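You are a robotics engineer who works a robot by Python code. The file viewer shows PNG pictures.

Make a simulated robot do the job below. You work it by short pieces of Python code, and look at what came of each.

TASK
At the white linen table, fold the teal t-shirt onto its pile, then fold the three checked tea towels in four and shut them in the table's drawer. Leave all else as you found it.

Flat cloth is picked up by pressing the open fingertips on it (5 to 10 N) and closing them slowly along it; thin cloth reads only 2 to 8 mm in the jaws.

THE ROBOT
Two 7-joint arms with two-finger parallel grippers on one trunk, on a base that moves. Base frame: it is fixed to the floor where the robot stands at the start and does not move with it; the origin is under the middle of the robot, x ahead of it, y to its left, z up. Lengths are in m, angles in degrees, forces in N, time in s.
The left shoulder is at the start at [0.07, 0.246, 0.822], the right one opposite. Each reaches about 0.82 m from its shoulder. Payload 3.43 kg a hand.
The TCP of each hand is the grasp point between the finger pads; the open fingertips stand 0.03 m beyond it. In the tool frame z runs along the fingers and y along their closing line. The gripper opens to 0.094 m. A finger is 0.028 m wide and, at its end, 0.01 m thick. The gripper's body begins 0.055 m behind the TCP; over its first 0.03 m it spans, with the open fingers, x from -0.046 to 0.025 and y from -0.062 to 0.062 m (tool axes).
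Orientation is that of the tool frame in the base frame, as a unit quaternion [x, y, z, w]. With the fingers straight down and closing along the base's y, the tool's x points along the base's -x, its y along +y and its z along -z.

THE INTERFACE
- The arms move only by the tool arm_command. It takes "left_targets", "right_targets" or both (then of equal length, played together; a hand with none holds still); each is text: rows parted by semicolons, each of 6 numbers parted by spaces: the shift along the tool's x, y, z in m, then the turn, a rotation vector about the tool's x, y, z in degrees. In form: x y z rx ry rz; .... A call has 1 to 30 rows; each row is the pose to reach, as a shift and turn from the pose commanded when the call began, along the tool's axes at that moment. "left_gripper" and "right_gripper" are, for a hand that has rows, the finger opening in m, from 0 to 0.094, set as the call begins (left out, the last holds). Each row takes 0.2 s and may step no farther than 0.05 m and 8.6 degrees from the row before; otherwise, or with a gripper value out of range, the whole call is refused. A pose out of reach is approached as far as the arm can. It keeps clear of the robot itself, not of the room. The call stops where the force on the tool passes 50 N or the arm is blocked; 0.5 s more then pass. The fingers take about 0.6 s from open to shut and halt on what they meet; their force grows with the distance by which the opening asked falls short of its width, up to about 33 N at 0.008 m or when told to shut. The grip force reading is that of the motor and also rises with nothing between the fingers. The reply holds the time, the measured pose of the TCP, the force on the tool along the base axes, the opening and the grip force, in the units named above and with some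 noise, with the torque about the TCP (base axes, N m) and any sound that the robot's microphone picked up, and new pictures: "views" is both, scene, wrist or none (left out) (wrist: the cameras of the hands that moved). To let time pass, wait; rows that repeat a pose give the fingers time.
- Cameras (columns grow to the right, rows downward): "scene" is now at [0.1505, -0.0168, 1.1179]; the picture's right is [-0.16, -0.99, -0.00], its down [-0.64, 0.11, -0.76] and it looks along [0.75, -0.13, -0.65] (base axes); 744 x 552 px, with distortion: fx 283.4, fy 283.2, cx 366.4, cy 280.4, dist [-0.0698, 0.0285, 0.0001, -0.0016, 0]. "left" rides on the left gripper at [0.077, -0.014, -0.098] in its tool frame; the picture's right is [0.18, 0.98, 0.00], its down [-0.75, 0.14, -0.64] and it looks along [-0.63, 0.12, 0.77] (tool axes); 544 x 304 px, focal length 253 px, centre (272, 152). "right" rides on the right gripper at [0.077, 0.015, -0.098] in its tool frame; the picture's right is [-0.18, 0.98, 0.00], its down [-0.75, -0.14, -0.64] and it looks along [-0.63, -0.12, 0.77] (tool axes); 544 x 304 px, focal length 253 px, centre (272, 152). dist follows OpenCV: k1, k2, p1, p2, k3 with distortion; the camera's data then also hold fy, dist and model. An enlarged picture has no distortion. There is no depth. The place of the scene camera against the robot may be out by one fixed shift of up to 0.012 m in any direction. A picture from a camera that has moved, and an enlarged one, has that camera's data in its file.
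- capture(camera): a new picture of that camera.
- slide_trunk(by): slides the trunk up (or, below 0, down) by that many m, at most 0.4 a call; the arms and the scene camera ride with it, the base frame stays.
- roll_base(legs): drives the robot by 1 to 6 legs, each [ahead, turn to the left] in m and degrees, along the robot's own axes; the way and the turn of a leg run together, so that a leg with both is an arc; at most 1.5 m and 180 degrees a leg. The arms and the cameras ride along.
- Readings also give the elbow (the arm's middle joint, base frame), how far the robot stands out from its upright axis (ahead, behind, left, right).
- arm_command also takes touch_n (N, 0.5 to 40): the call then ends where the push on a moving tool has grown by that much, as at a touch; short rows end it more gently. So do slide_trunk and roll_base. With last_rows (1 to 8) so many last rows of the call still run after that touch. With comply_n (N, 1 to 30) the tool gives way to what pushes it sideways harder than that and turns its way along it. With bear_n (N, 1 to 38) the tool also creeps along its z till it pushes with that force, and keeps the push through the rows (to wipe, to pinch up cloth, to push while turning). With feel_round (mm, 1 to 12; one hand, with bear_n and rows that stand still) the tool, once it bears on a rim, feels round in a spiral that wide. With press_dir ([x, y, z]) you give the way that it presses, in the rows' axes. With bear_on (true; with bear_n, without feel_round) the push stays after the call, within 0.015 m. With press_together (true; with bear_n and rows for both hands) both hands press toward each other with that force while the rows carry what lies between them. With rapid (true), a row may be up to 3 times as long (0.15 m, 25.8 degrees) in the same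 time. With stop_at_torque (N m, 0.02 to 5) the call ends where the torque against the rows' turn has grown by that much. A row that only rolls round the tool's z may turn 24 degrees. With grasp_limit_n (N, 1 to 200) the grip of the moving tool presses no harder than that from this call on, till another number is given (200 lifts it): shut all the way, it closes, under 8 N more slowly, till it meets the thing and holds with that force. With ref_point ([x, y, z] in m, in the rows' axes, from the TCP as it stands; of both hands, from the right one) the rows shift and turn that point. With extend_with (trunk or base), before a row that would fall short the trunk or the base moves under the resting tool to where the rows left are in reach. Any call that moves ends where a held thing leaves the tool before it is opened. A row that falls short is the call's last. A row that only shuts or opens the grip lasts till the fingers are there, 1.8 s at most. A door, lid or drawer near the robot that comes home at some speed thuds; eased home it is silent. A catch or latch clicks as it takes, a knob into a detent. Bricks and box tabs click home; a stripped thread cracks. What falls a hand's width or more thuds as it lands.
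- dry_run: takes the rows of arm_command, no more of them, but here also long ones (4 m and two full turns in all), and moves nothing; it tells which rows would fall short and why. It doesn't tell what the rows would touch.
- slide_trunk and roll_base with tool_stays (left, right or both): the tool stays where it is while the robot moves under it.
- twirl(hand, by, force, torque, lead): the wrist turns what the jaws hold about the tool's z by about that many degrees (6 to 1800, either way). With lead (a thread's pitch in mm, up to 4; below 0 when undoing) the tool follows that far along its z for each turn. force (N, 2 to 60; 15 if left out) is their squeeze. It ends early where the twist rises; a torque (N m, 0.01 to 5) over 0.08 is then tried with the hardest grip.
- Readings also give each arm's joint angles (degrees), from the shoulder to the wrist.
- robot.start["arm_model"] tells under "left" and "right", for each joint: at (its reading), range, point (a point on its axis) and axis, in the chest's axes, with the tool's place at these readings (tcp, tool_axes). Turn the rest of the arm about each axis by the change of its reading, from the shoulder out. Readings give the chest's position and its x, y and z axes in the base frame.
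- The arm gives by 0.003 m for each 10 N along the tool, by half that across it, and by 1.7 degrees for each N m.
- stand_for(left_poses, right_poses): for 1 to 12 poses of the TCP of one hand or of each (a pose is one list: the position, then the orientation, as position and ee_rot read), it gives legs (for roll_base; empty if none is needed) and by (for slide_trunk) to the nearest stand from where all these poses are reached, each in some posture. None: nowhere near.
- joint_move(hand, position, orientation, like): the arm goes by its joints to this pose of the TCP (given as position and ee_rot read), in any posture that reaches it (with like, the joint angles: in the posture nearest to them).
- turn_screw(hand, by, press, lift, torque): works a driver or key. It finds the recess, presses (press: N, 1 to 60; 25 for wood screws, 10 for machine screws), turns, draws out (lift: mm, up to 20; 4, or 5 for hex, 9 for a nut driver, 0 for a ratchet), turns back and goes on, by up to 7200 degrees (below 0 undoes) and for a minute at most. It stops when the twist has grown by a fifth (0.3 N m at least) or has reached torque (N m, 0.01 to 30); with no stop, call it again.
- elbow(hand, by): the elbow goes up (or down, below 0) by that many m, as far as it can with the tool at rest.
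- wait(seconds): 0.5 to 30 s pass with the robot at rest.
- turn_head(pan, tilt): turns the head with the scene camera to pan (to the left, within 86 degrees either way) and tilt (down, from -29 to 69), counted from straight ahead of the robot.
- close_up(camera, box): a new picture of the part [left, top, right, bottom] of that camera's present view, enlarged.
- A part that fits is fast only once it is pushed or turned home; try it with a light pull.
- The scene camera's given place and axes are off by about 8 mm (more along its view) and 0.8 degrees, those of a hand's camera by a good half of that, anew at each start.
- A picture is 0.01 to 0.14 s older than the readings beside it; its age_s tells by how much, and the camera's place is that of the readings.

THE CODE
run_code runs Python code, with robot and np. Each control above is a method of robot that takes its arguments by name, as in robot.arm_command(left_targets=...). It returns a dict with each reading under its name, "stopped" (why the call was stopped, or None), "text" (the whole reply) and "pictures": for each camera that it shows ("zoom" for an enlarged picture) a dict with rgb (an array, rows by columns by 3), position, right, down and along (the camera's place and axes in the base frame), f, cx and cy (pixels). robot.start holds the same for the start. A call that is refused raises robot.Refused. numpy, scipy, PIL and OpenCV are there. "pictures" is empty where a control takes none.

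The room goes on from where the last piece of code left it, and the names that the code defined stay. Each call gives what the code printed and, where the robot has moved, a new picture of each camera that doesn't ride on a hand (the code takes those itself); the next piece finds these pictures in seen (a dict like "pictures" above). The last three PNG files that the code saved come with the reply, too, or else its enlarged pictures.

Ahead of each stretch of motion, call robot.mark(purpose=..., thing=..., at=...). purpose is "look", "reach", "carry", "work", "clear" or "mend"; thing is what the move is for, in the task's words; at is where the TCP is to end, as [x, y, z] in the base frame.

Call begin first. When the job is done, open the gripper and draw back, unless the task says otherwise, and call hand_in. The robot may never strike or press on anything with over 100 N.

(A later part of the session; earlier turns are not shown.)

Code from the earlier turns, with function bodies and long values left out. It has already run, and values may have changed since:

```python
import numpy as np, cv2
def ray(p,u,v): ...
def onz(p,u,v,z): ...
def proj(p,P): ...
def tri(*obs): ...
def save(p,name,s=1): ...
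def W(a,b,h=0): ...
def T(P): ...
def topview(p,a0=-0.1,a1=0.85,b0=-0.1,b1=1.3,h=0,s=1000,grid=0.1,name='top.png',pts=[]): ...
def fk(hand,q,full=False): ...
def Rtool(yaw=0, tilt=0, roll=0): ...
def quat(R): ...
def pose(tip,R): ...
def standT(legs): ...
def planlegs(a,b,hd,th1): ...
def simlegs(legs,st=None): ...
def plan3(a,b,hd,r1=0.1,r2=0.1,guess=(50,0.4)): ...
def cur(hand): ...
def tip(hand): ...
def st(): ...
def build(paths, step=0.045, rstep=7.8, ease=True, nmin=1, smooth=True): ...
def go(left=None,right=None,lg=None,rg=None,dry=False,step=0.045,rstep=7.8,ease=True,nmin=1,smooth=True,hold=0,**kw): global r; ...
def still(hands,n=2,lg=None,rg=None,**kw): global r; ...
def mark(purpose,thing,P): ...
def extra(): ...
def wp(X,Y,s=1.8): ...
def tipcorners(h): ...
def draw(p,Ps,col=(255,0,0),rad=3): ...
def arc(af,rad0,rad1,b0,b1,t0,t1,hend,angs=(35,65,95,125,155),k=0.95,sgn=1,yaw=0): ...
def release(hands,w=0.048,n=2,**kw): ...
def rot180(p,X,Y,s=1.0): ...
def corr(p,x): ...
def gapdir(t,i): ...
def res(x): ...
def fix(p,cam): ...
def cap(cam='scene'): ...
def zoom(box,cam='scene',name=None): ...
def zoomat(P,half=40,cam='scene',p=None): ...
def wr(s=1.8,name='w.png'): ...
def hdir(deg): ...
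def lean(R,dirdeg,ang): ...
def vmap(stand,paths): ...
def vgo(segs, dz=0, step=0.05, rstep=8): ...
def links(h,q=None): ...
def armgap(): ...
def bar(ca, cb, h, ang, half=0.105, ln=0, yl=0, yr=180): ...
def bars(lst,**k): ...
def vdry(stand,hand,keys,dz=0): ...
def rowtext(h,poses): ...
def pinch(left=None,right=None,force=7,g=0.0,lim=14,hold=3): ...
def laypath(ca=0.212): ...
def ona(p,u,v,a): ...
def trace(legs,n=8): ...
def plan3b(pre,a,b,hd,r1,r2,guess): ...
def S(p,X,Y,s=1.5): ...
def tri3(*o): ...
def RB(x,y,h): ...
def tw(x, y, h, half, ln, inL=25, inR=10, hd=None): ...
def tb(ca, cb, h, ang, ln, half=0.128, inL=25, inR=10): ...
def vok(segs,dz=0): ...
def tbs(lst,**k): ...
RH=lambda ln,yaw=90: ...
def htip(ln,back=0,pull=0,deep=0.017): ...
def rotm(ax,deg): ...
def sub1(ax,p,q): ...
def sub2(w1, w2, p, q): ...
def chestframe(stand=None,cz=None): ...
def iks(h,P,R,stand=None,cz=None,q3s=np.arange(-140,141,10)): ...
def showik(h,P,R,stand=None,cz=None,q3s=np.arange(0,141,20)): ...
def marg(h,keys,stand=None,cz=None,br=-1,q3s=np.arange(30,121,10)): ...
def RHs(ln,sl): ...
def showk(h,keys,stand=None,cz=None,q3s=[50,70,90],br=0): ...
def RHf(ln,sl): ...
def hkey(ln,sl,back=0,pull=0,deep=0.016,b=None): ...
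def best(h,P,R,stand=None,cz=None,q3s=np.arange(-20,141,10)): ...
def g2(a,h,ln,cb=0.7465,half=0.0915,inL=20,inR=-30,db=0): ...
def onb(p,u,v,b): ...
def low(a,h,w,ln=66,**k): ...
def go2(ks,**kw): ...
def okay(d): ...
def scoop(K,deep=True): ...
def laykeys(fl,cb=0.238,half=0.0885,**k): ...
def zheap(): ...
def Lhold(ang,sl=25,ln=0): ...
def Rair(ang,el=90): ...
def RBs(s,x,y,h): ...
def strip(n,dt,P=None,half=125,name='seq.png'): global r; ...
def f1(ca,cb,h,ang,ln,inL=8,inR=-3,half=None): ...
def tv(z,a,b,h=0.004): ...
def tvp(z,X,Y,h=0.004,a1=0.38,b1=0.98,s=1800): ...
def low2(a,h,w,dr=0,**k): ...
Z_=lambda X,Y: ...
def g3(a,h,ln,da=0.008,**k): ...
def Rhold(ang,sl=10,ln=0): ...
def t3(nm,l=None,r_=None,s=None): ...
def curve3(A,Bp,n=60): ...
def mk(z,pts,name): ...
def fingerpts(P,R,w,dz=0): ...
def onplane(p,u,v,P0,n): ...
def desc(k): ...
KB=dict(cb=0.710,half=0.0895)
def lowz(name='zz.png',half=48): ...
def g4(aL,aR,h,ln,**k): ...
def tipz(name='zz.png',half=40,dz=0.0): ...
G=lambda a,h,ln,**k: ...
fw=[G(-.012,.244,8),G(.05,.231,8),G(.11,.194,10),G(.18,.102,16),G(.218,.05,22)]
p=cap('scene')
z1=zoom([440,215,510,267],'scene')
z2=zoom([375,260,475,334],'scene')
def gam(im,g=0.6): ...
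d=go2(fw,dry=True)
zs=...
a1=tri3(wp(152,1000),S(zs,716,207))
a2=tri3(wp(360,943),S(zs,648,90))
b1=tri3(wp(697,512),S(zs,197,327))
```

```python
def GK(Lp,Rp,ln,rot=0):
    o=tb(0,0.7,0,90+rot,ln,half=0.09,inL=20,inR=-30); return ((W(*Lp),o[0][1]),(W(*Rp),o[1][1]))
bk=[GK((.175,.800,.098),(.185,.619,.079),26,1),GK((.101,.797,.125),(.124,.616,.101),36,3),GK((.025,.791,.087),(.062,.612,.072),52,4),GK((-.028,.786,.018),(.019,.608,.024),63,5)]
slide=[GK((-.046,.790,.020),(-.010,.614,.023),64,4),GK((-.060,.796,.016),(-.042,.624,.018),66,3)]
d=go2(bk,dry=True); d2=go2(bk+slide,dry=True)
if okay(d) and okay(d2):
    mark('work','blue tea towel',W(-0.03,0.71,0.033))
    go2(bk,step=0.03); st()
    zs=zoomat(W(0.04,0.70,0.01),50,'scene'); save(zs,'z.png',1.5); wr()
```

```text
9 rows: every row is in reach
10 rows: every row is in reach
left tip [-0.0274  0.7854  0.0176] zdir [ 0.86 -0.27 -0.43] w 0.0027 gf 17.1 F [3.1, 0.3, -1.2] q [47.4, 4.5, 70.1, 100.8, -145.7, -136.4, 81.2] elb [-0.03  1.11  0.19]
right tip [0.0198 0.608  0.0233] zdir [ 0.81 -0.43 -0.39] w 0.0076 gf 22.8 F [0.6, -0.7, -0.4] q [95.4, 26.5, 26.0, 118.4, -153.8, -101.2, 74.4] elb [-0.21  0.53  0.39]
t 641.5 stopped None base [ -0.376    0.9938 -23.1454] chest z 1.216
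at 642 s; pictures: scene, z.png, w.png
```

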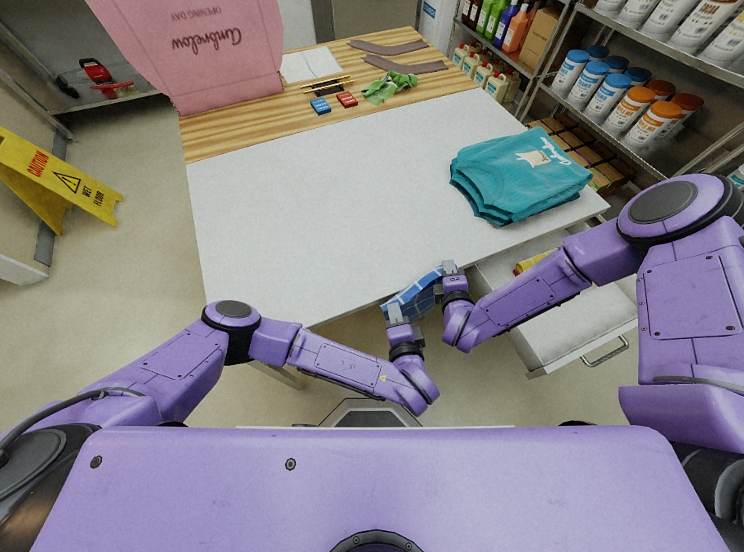

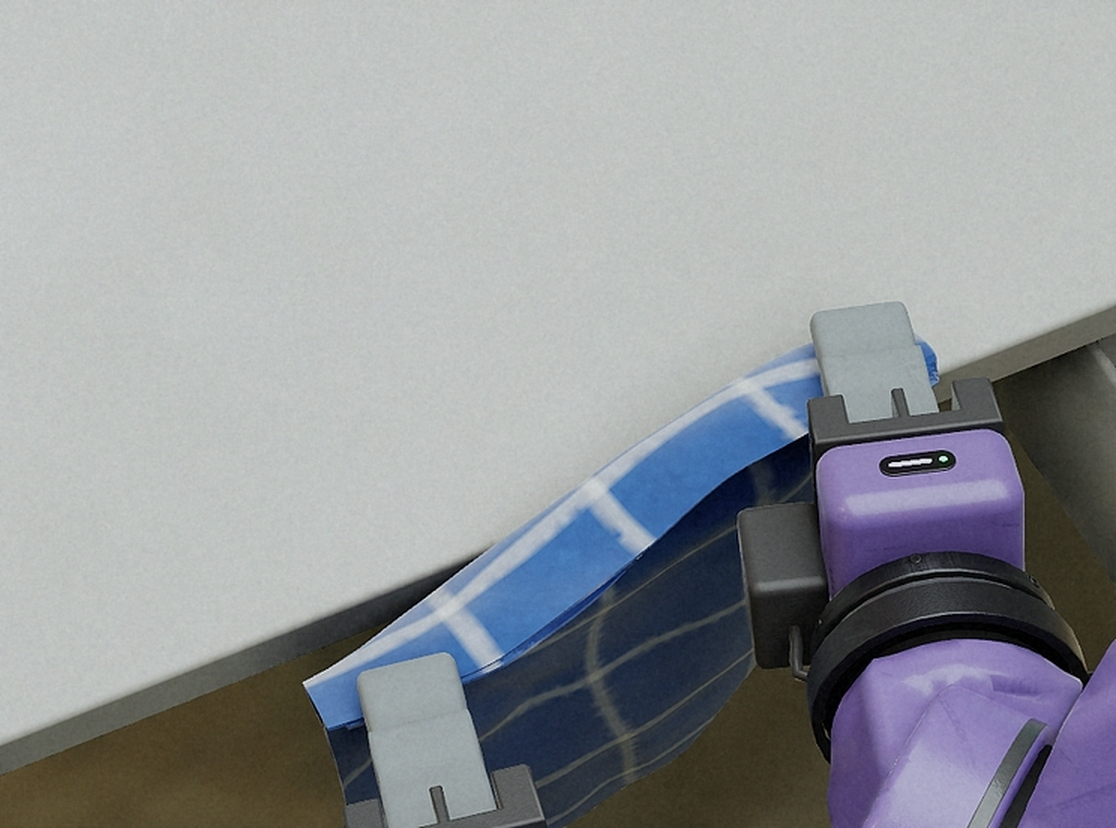

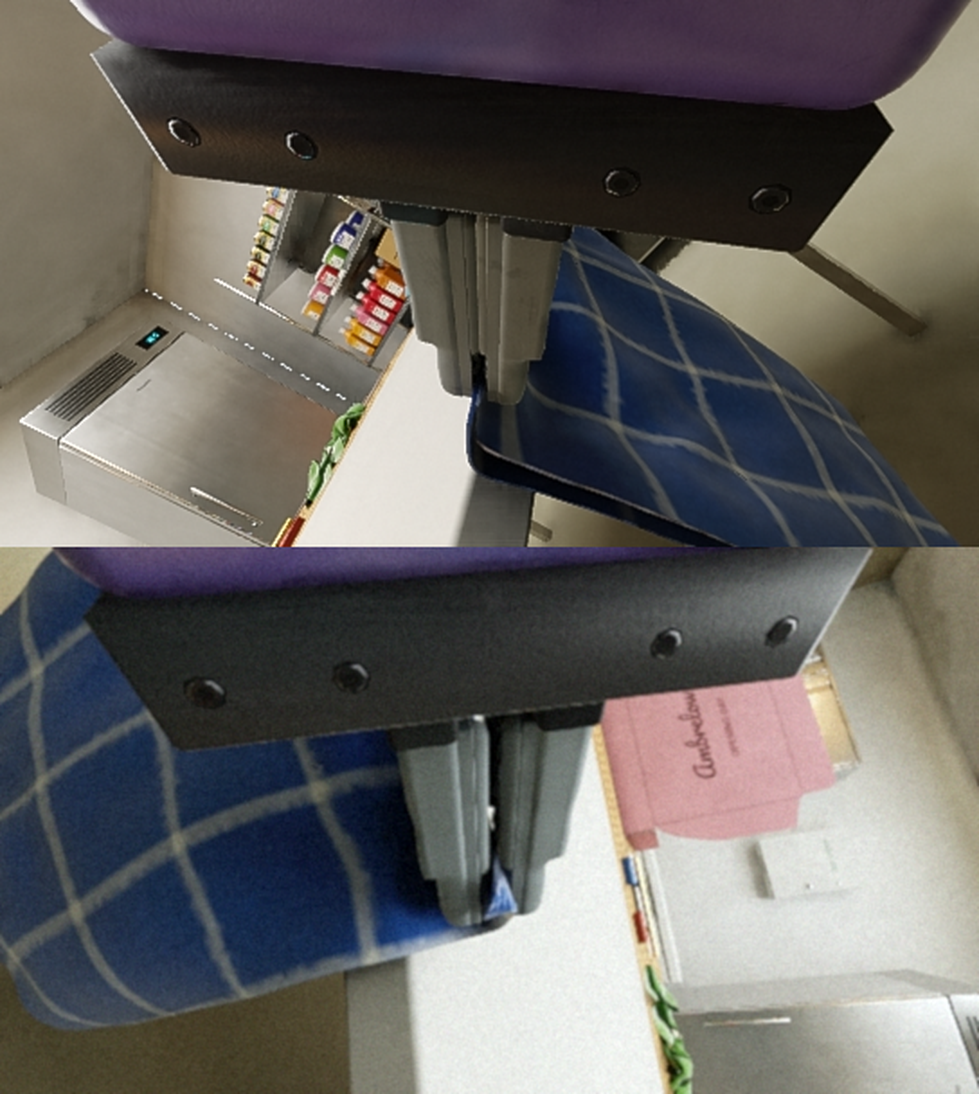

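```python
G=lambda a,h,ln,**k: g3(a,h,ln,da=-0.0255,**{**KB,**k})
up=[GK((-.030,.790,.06),(.008,.612,.06),54,3),G(-.012,.13,38),G(-.024,.215,18)]
fw=[G(-.012,.247,8),G(.05,.234,8),G(.11,.197,10),G(.182,.104,16),G(.220,.05,22)]
d=go2(up+fw,dry=True)
if okay(d):
    mark('mend','blue tea towel',W(0.21,0.72,0.085))
    go2(up+fw,step=0.035); st()
    zs=zoomat(W(0.06,0.71,0.02),62,'scene'); save(zs,'z.png',1.5); wr()
    topview(zs,-0.06,0.25,0.55,0.87,0.005,2400,0.05,'top.png')
```

```text
16 rows: every row is in reach
left tip [0.2098 0.8011 0.0753] zdir [ 0.36 -0.34 -0.87] w 0.0027 gf 17.0 F [1.3, 0.5, -0.6] q [49.8, 25.2, 120.2, 92.6, -116.5, -89.8, 11.1] elb [0.03 1.2  0.23]
right tip [0.2199 0.6205 0.0493] zdir [ 0.32 -0.5  -0.8 ] w 0.0073 gf 22.1 F [0.4, 0.3, -0.3] q [97.4, -1.1, 41.5, 59.9, -81.1, -66.1, -16.6] elb [-0.13  0.65  0.41]
t 647.5 stopped None base [ -0.3759   0.9939 -23.1454] chest z 1.2166
at 648 s; pictures: scene, z.png, w.png, top.png
```

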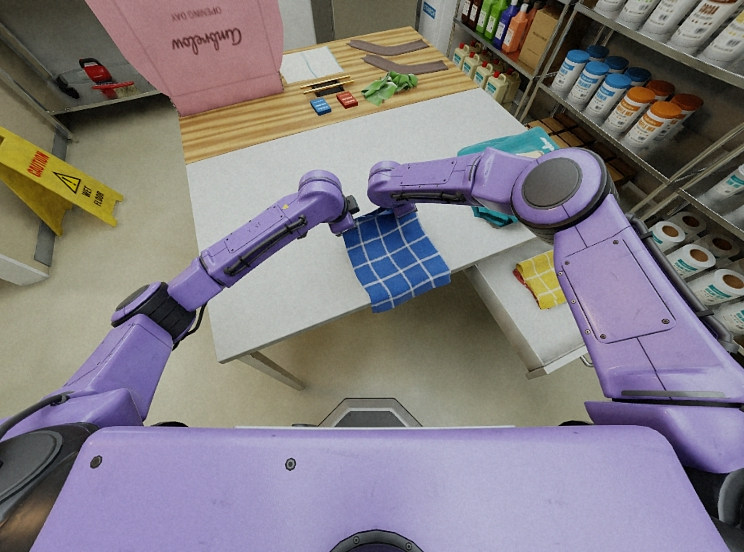

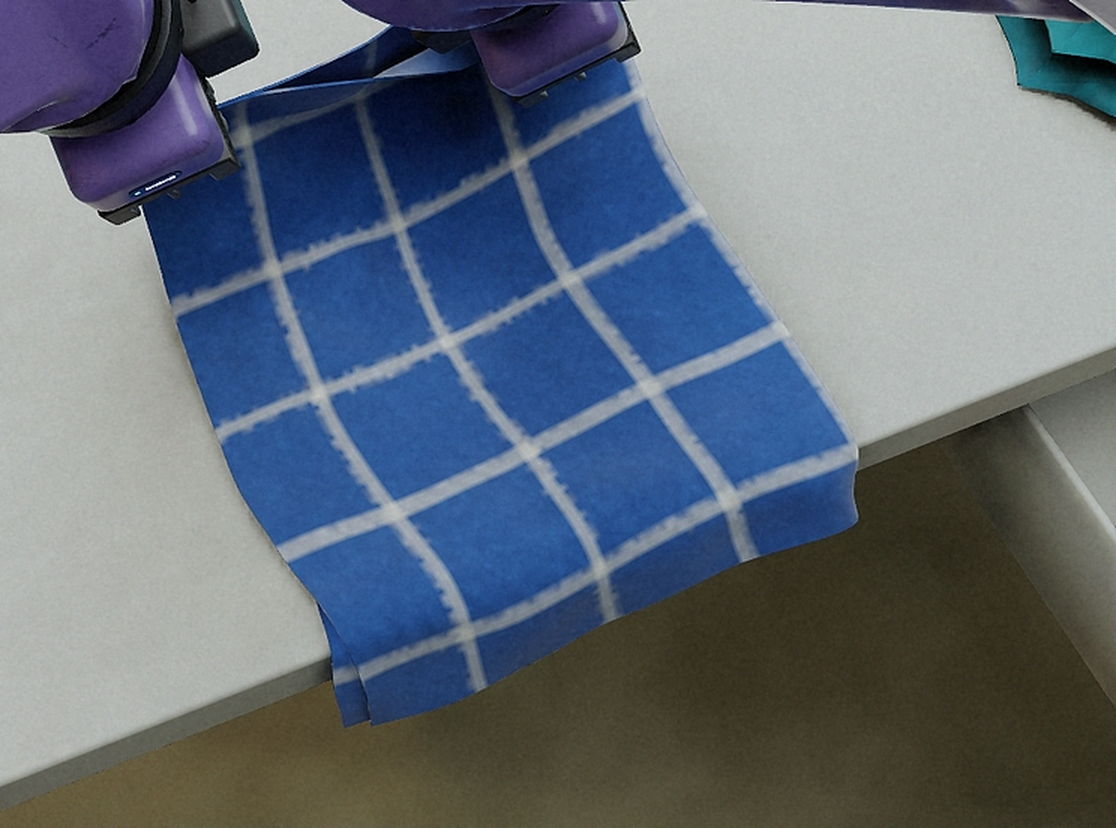

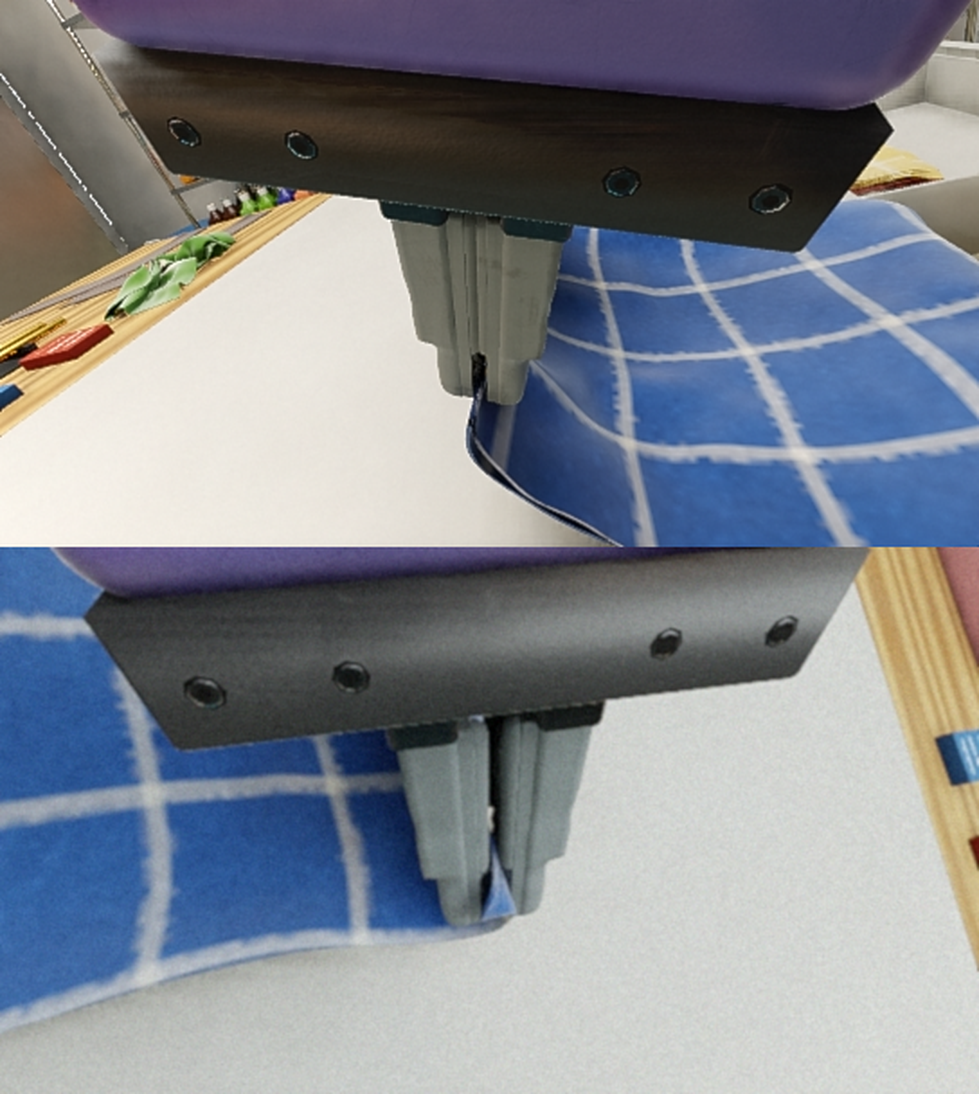

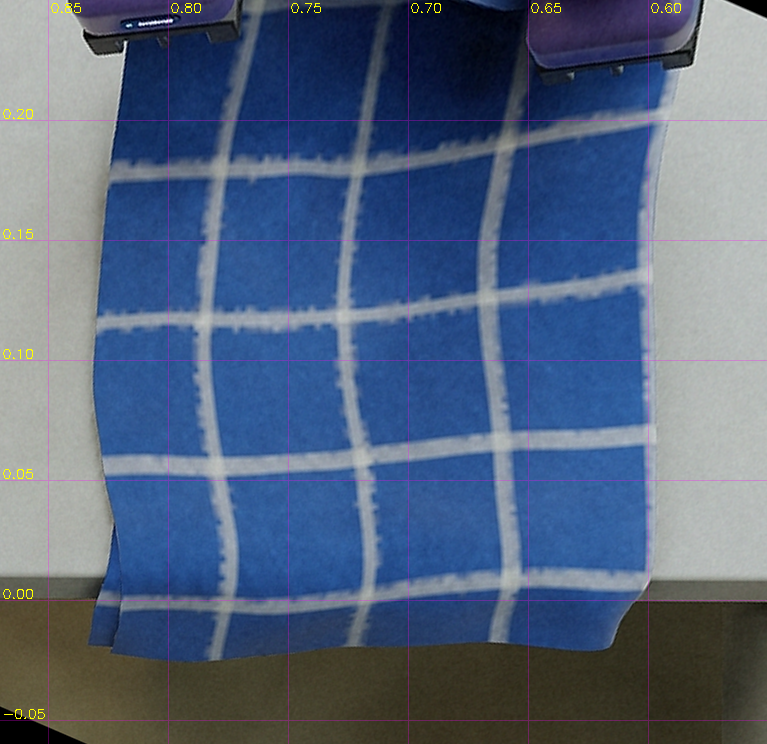

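```python
ks=[GK((.246,.803,.05),(.223,.6215,.047),23,0)]
d=go2(ks,dry=True)
if okay(d):
    mark('work','blue tea towel',W(0.235,0.81,0.078))
    go2(ks,step=0.02); st()
    zs=zoomat(W(0.06,0.71,0.02),62,'scene'); save(zs,'z.png',1.2)
    topview(zs,-0.06,0.25,0.55,0.87,0.005,2400,0.05,'top.png')
```

```text
1 rows: every row is in reach
left tip [0.246  0.802  0.0499] zdir [ 0.37 -0.34 -0.86] w 0.0027 gf 16.5 F [1.0, 0.2, -0.4] q [50.0, 23.7, 120.3, 83.8, -119.4, -81.2, 2.9] elb [0.03 1.19 0.23]
right tip [0.2226 0.6209 0.0476] zdir [ 0.33 -0.5  -0.8 ] w 0.0073 gf 21.6 F [-0.2, 0.6, -0.4] q [97.0, -1.4, 41.1, 59.4, -81.7, -65.3, -16.0] elb [-0.13  0.65  0.41]
t 649.1 stopped None base [ -0.3759   0.9939 -23.1454] chest z 1.2166
at 649 s; pictures: scene, z.png, top.png
```

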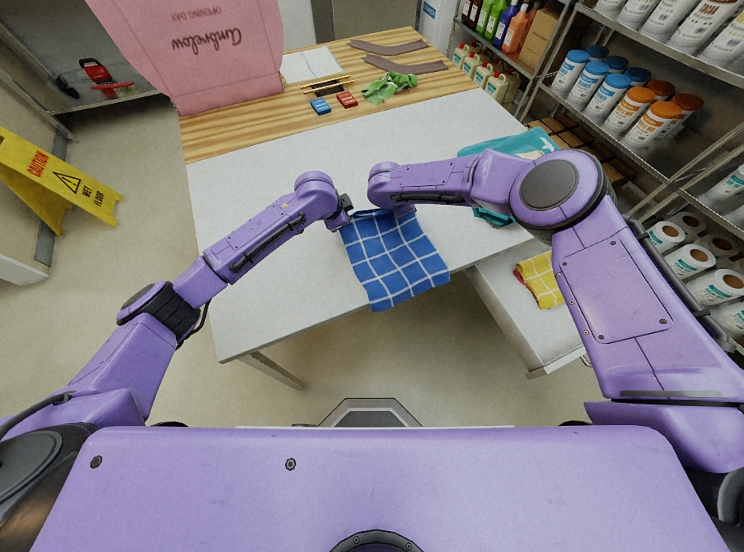

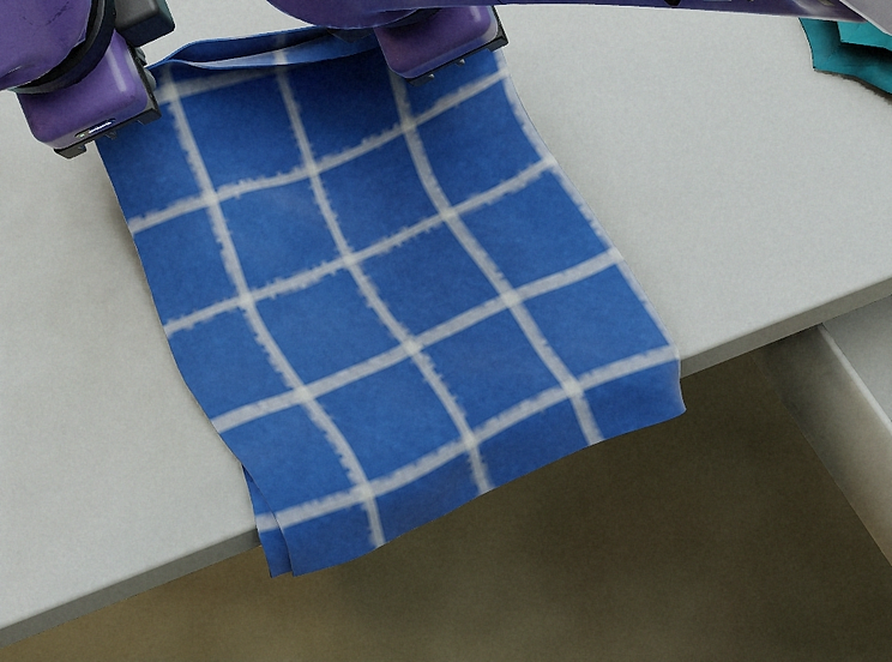

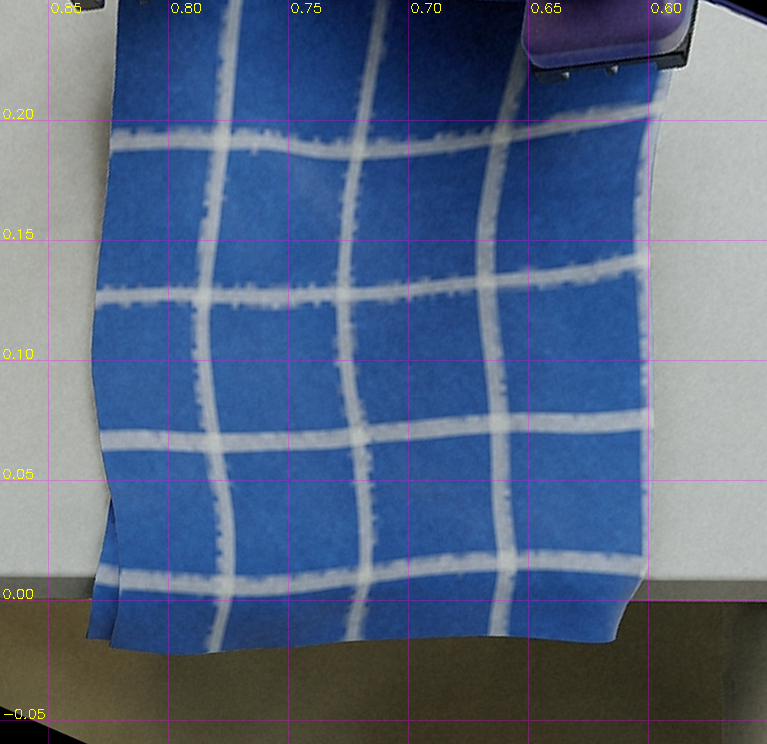

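```python
bk=[GK((.200,.803,.088),(.190,.6215,.070),26,0),GK((.124,.803,.112),(.131,.6215,.090),37,1),GK((.048,.803,.079),(.071,.621,.066),52,1),GK((-.007,.8025,.019),(.026,.621,.025),63,2)]
slide=[GK((-.030,.806,.021),(-.004,.627,.024),64,2),GK((-.052,.814,.016),(-.040,.636,.018),66,1)]
d=go2(bk,dry=True); d2=go2(bk+slide,dry=True)
if okay(d) and okay(d2):
    mark('work','blue tea towel',W(-0.016,0.72,0.034))
    go2(bk,step=0.028); st()
    zs=zoomat(W(0.04,0.71,0.01),50,'scene'); save(zs,'z.png',1.5); wr()
```

```text
9 rows: every row is in reach
10 rows: every row is in reach
left tip [-0.0074  0.8038  0.0194] zdir [ 0.85 -0.32 -0.43] w 0.0027 gf 16.5 F [2.9, 0.2, -1.2] q [47.4, 12.1, 71.1, 106.5, -154.5, -128.7, 73.1] elb [-0.01  1.14  0.19]
right tip [0.0262 0.6206 0.024 ] zdir [ 0.8  -0.46 -0.39] w 0.0073 gf 21.9 F [0.3, -0.1, -0.5] q [97.0, 17.9, 24.8, 117.2, -143.7, -104.4, 81.4] elb [-0.18  0.56  0.4 ]
t 653.2 stopped None base [ -0.3759   0.9939 -23.1454] chest z 1.216
at 653 s; pictures: scene, z.png, w.png
```

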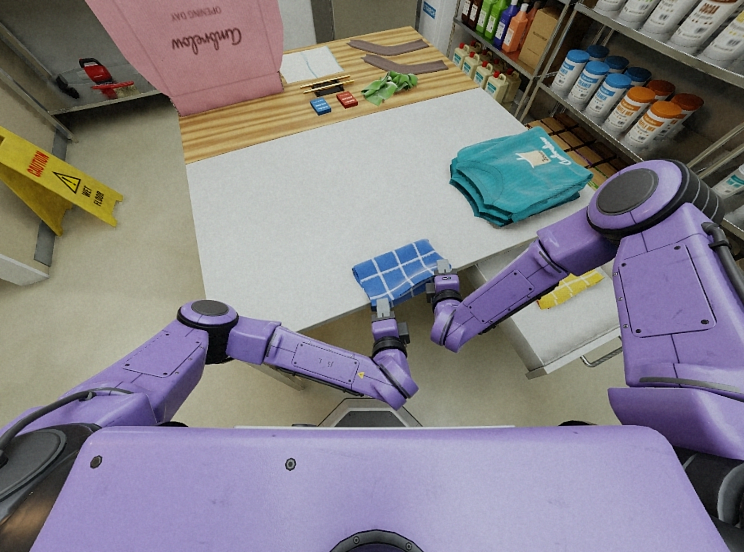

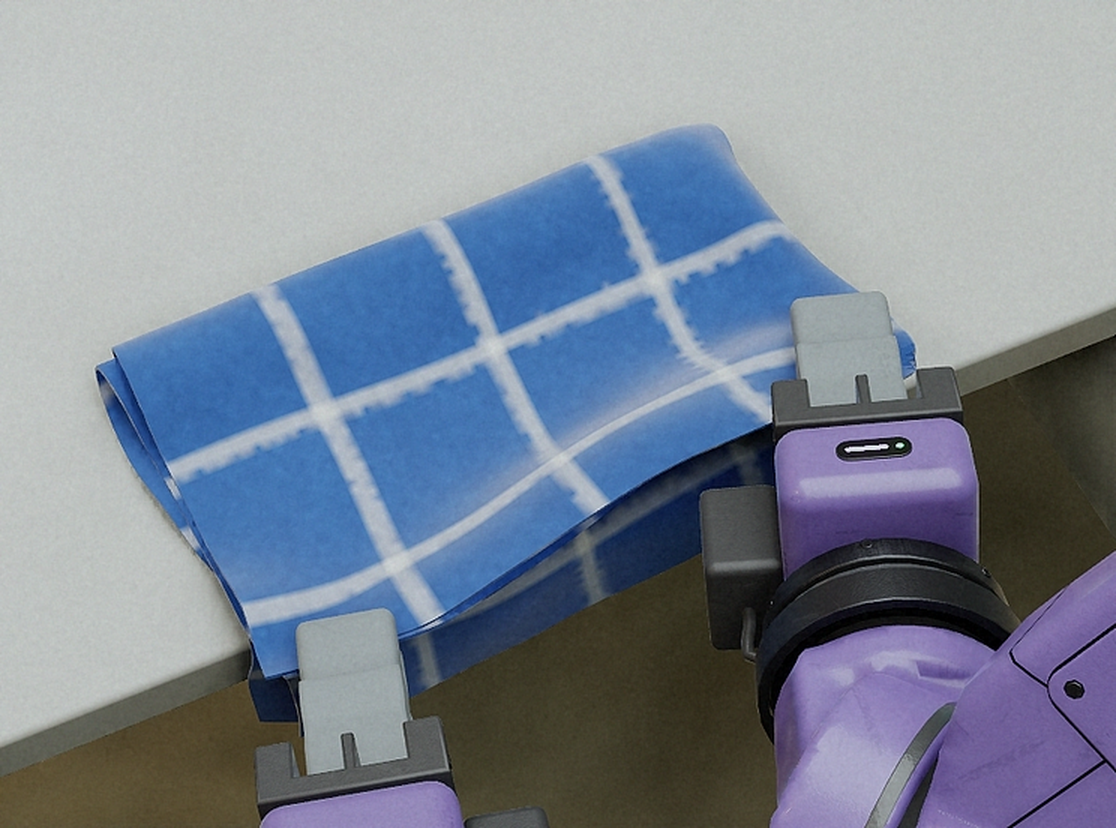

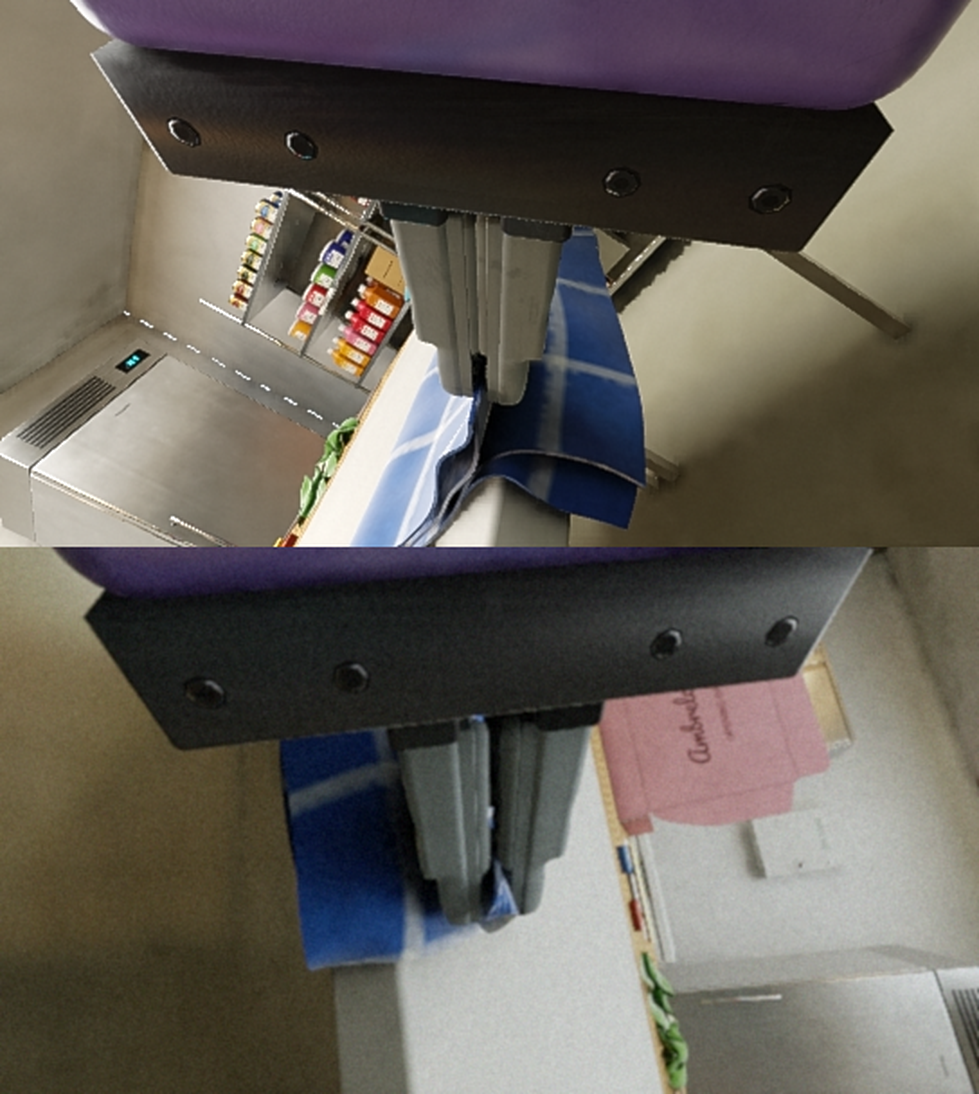

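```python
print('lowest corner',end=' '); tri3(wp(629,527),S(zs,258,720))
print('2nd corner',end=' '); tri3(wp(645,487),S(zs,302,734))
print('tail stripe L end',end=' '); tri3(wp(633,383),S(zs,431,685))
print('tail cross L',end=' '); tri3(wp(555,367),S(zs,424,625))
print('tail edge mid',end=' '); tri3(wp(608,291),S(zs,597,600))
print('R tail corner',[np.round(onb(*wp(308,968),b),4) for b in (0.605,0.615)],'stripe',np.round(onb(*wp(415,950),0.605),4),'table edge',np.round(onb(*wp(398,965),0.60),4))
for u,v in [(172,475),(325,412),(492,348),(652,280),(785,230)]: print('top stripe2',T(onz(*S(zs,u,v),0.82+0.011)))
for u,v in [(115,348),(265,290),(432,222),(595,157),(715,125)]: print('fold',T(onz(*S(zs,u,v),0.82+0.010)))
for u,v in [(245,612),(397,563),(555,462),(720,375)]: print('top stripe1',T(onz(*S(zs,u,v),0.82+0.018)))
```

```text
lowest corner [ 0.0036  0.8258 -0.0426] [0.0009 0.0009]
2nd corner [-0.0054  0.8155 -0.0431] [0. 0.]
tail stripe L end [-0.0071  0.7712 -0.0414] [0. 0.]
tail cross L [ 0.0032  0.7724 -0.0124] [0.0014 0.0014]
tail edge mid [-0.0058  0.7117 -0.032 ] [0.0009 0.0009]
R tail corner [array([-0.0393,  0.605 ,  0.0087]), array([-0.1998,  0.615 ,  0.1588])] stripe [-0.027   0.605   0.0263] table edge [0.0015 0.6    0.003 ]
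top stripe2 [0.0699 0.8272 0.011 ]
top stripe2 [0.0714 0.7746 0.011 ]
top stripe2 [0.0714 0.7162 0.011 ]
top stripe2 [0.0737 0.6576 0.011 ]
top stripe2 [0.0734 0.6087 0.011 ]
fold [0.1198 0.8261 0.01  ]
fold [0.1206 0.7734 0.01  ]
fold [0.1228 0.7126 0.01  ]
fold [0.1244 0.6516 0.01  ]
fold [0.12   0.6087 0.01  ]
top stripe1 [0.0157 0.8263 0.018 ]
top stripe1 [0.0123 0.778  0.018 ]
top stripe1 [0.0239 0.719  0.018 ]
top stripe1 [0.0308 0.6578 0.018 ]
at 653 s; pictures: none, as the robot has not moved
```

```python
ks=[GK((-.018,.803,.024),(.020,.621,.028),63,2)]
go2(ks,nmin=3); st()
zs=zoomat(W(0.04,0.71,0.01),50,'scene'); save(zs,'z.png',1.5); wr()
```

```text
left tip [-0.0176  0.8029  0.0239] zdir [ 0.85 -0.31 -0.43] w 0.0027 gf 16.7 F [2.7, 0.2, -1.7] q [49.2, 9.9, 69.2, 106.8, -148.9, -133.4, 78.2] elb [-0.01  1.13  0.2 ]
right tip [0.02   0.6208 0.0274] zdir [ 0.79 -0.47 -0.39] w 0.0073 gf 21.8 F [1.1, -0.7, -0.2] q [97.2, 18.5, 25.0, 118.5, -142.6, -106.1, 81.5] elb [-0.18  0.56  0.4 ]
t 654.4 stopped None base [ -0.3759   0.9939 -23.1454] chest z 1.2165
at 655 s; pictures: scene, z.png, w.png
```

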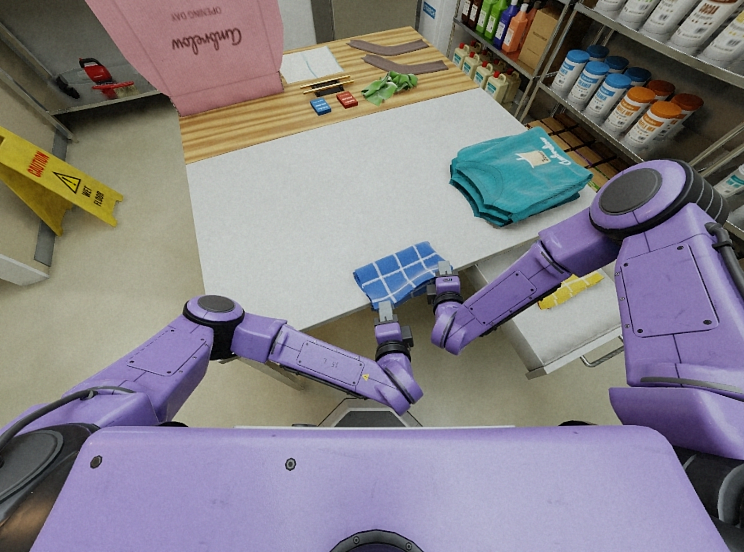

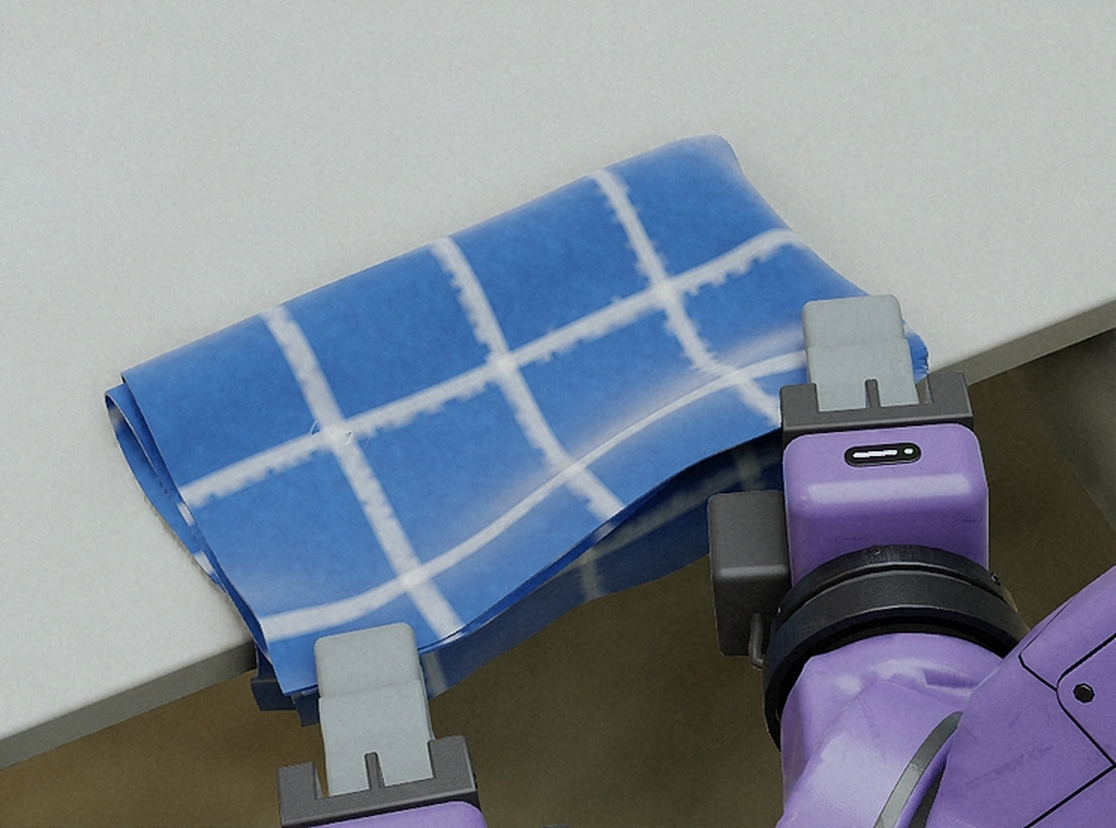

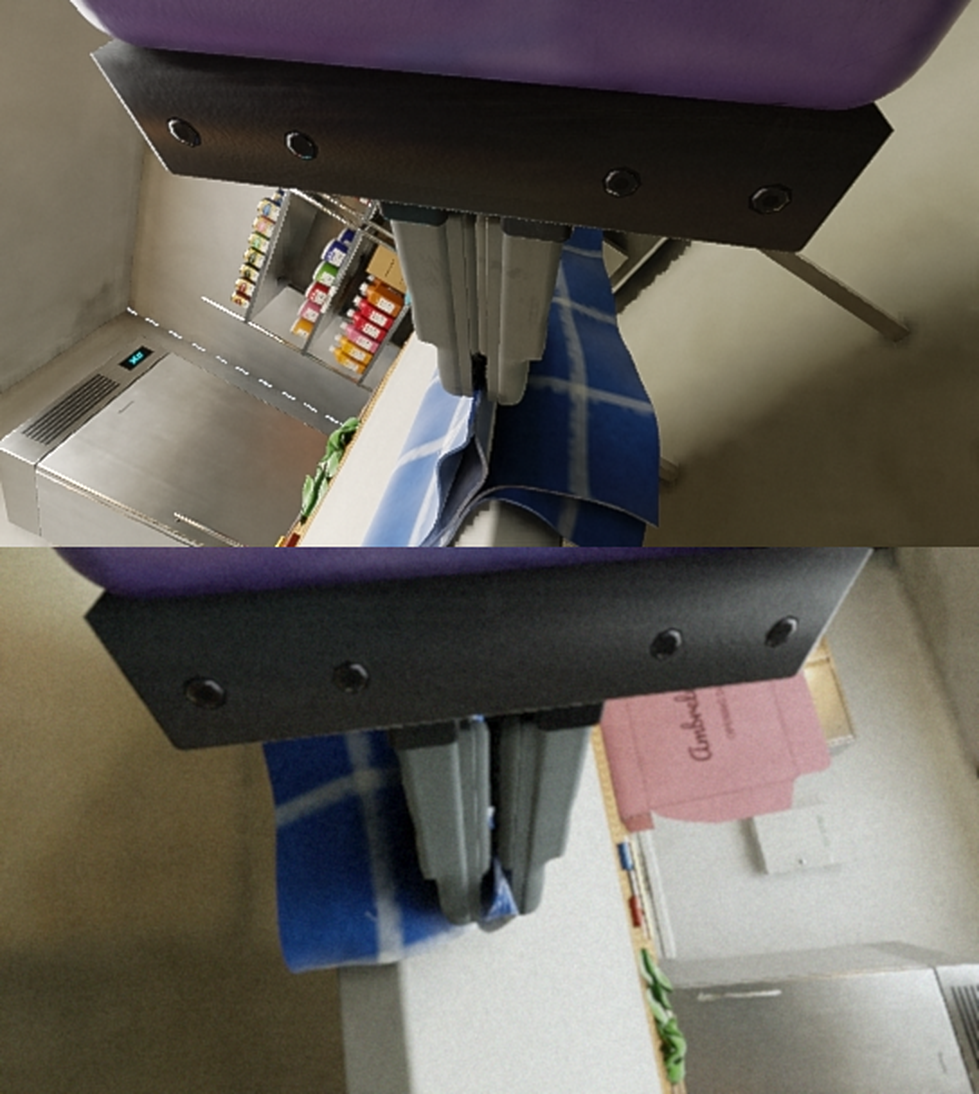

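```python
fw=[GK((.048,.803,.075),(.072,.621,.064),50,1),GK((.128,.803,.098),(.132,.6215,.082),36,1),GK((.205,.803,.084),(.190,.6215,.070),27,0),GK((.260,.803,.05),(.232,.6215,.047),23,0)]
d=go2(fw,dry=True)
if okay(d):
    mark('mend','blue tea towel',W(0.235,0.72,0.078))
    go2(fw,step=0.04); st()
    zs=zoomat(W(0.06,0.71,0.02),62,'scene'); save(zs,'z.png',1.2)
    topview(zs,-0.06,0.25,0.55,0.87,0.005,2400,0.05,'top.png')
```

```text
9 rows: every row is in reach
left tip [0.2601 0.8026 0.0501] zdir [ 0.37 -0.34 -0.86] w 0.0027 gf 17.1 F [0.9, 0.2, -0.5] q [74.7, 28.3, 86.9, 80.6, -106.1, -62.7, 9.0] elb [0.07 1.19 0.32]
right tip [0.2324 0.6207 0.0461] zdir [ 0.33 -0.51 -0.8 ] w 0.0071 gf 21.4 F [0.1, 0.6, -0.4] q [95.5, -3.6, 40.4, 54.4, -79.3, -65.0, -18.9] elb [-0.13  0.66  0.4 ]
t 657.4 stopped None base [ -0.3759   0.9939 -23.1454] chest z 1.2163
at 657 s; pictures: scene, z.png, top.png
```

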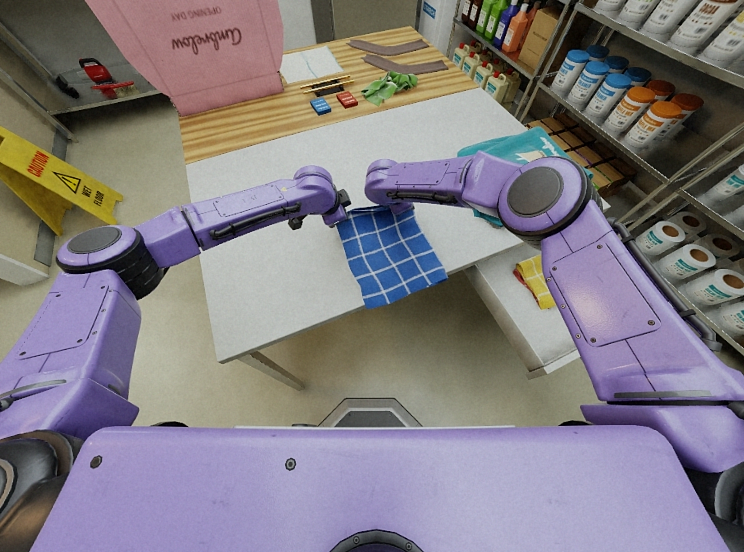

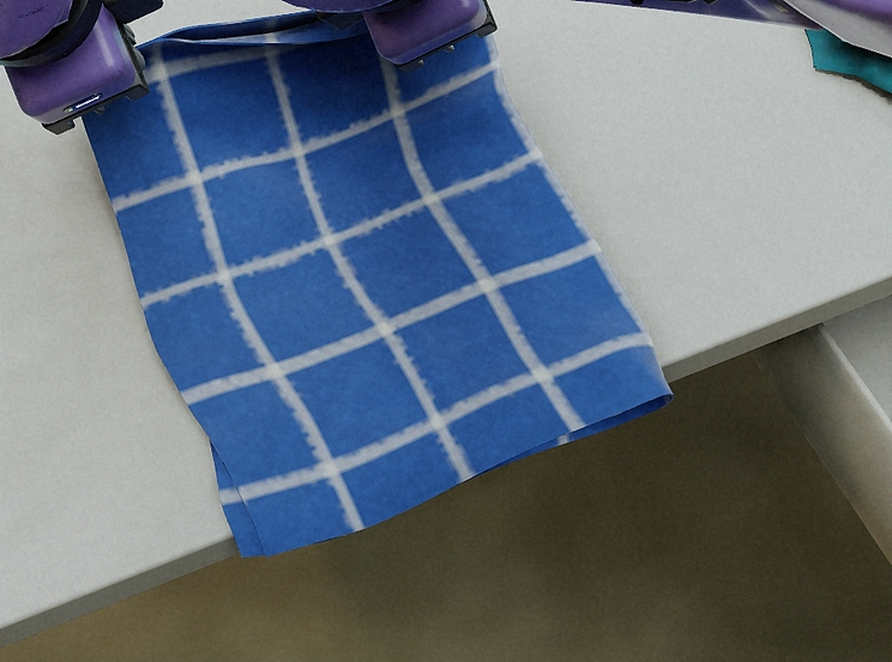

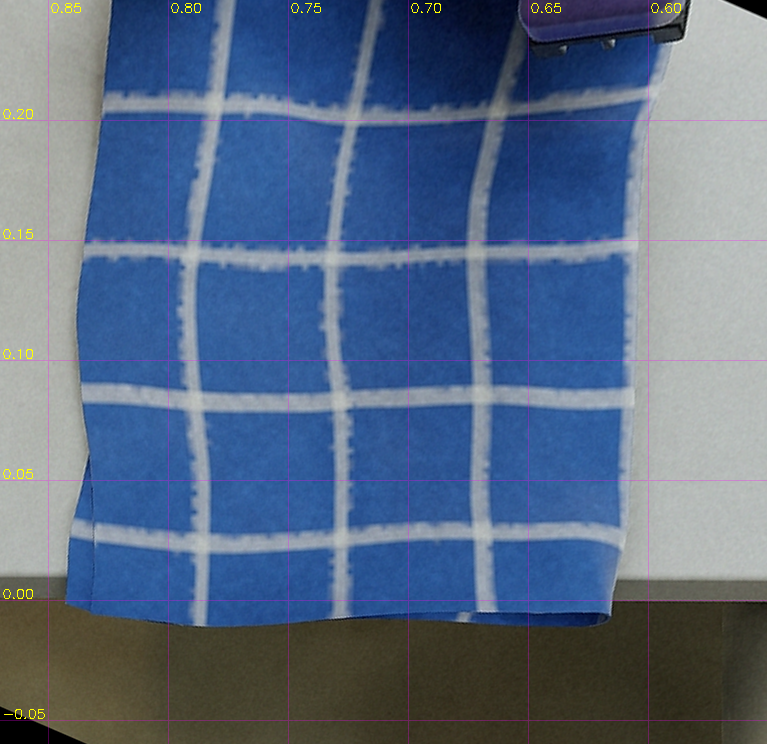

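```python
bk=[GK((.222,.805,.105),(.206,.623,.082),25,0),GK((.152,.808,.139),(.151,.626,.110),32,0),GK((.10,.810,.127),(.11,.628,.100),41,0),GK((.05,.811,.085),(.072,.6295,.068),53,0),GK((.005,.8115,.020),(.0355,.630,.026),63,0)]
d=go2(bk,dry=True)
if okay(d):
    mark('work','blue tea towel',W(-0.004,0.73,0.035))
    go2(bk,step=0.03); st()
    zs=zoomat(W(0.05,0.72,0.01),50,'scene'); save(zs,'z.png',1.5); wr()
```

```text
10 rows: every row is in reach
left tip [0.0049 0.8118 0.0203] zdir [ 0.84 -0.34 -0.43] w 0.0027 gf 17.0 F [2.7, -0.1, -1.3] q [58.9, 11.1, 62.3, 108.9, -144.2, -128.9, 82.0] elb [0.02 1.13 0.23]
right tip [0.0348 0.6295 0.0254] zdir [ 0.78 -0.5  -0.39] w 0.0071 gf 21.3 F [0.4, -0.5, -0.1] q [98.6, 10.8, 24.0, 115.4, -135.5, -105.0, 85.6] elb [-0.16  0.59  0.41]
t 661.4 stopped None base [ -0.3759   0.9939 -23.1454] chest z 1.2159
at 661 s; pictures: scene, z.png, w.png
```

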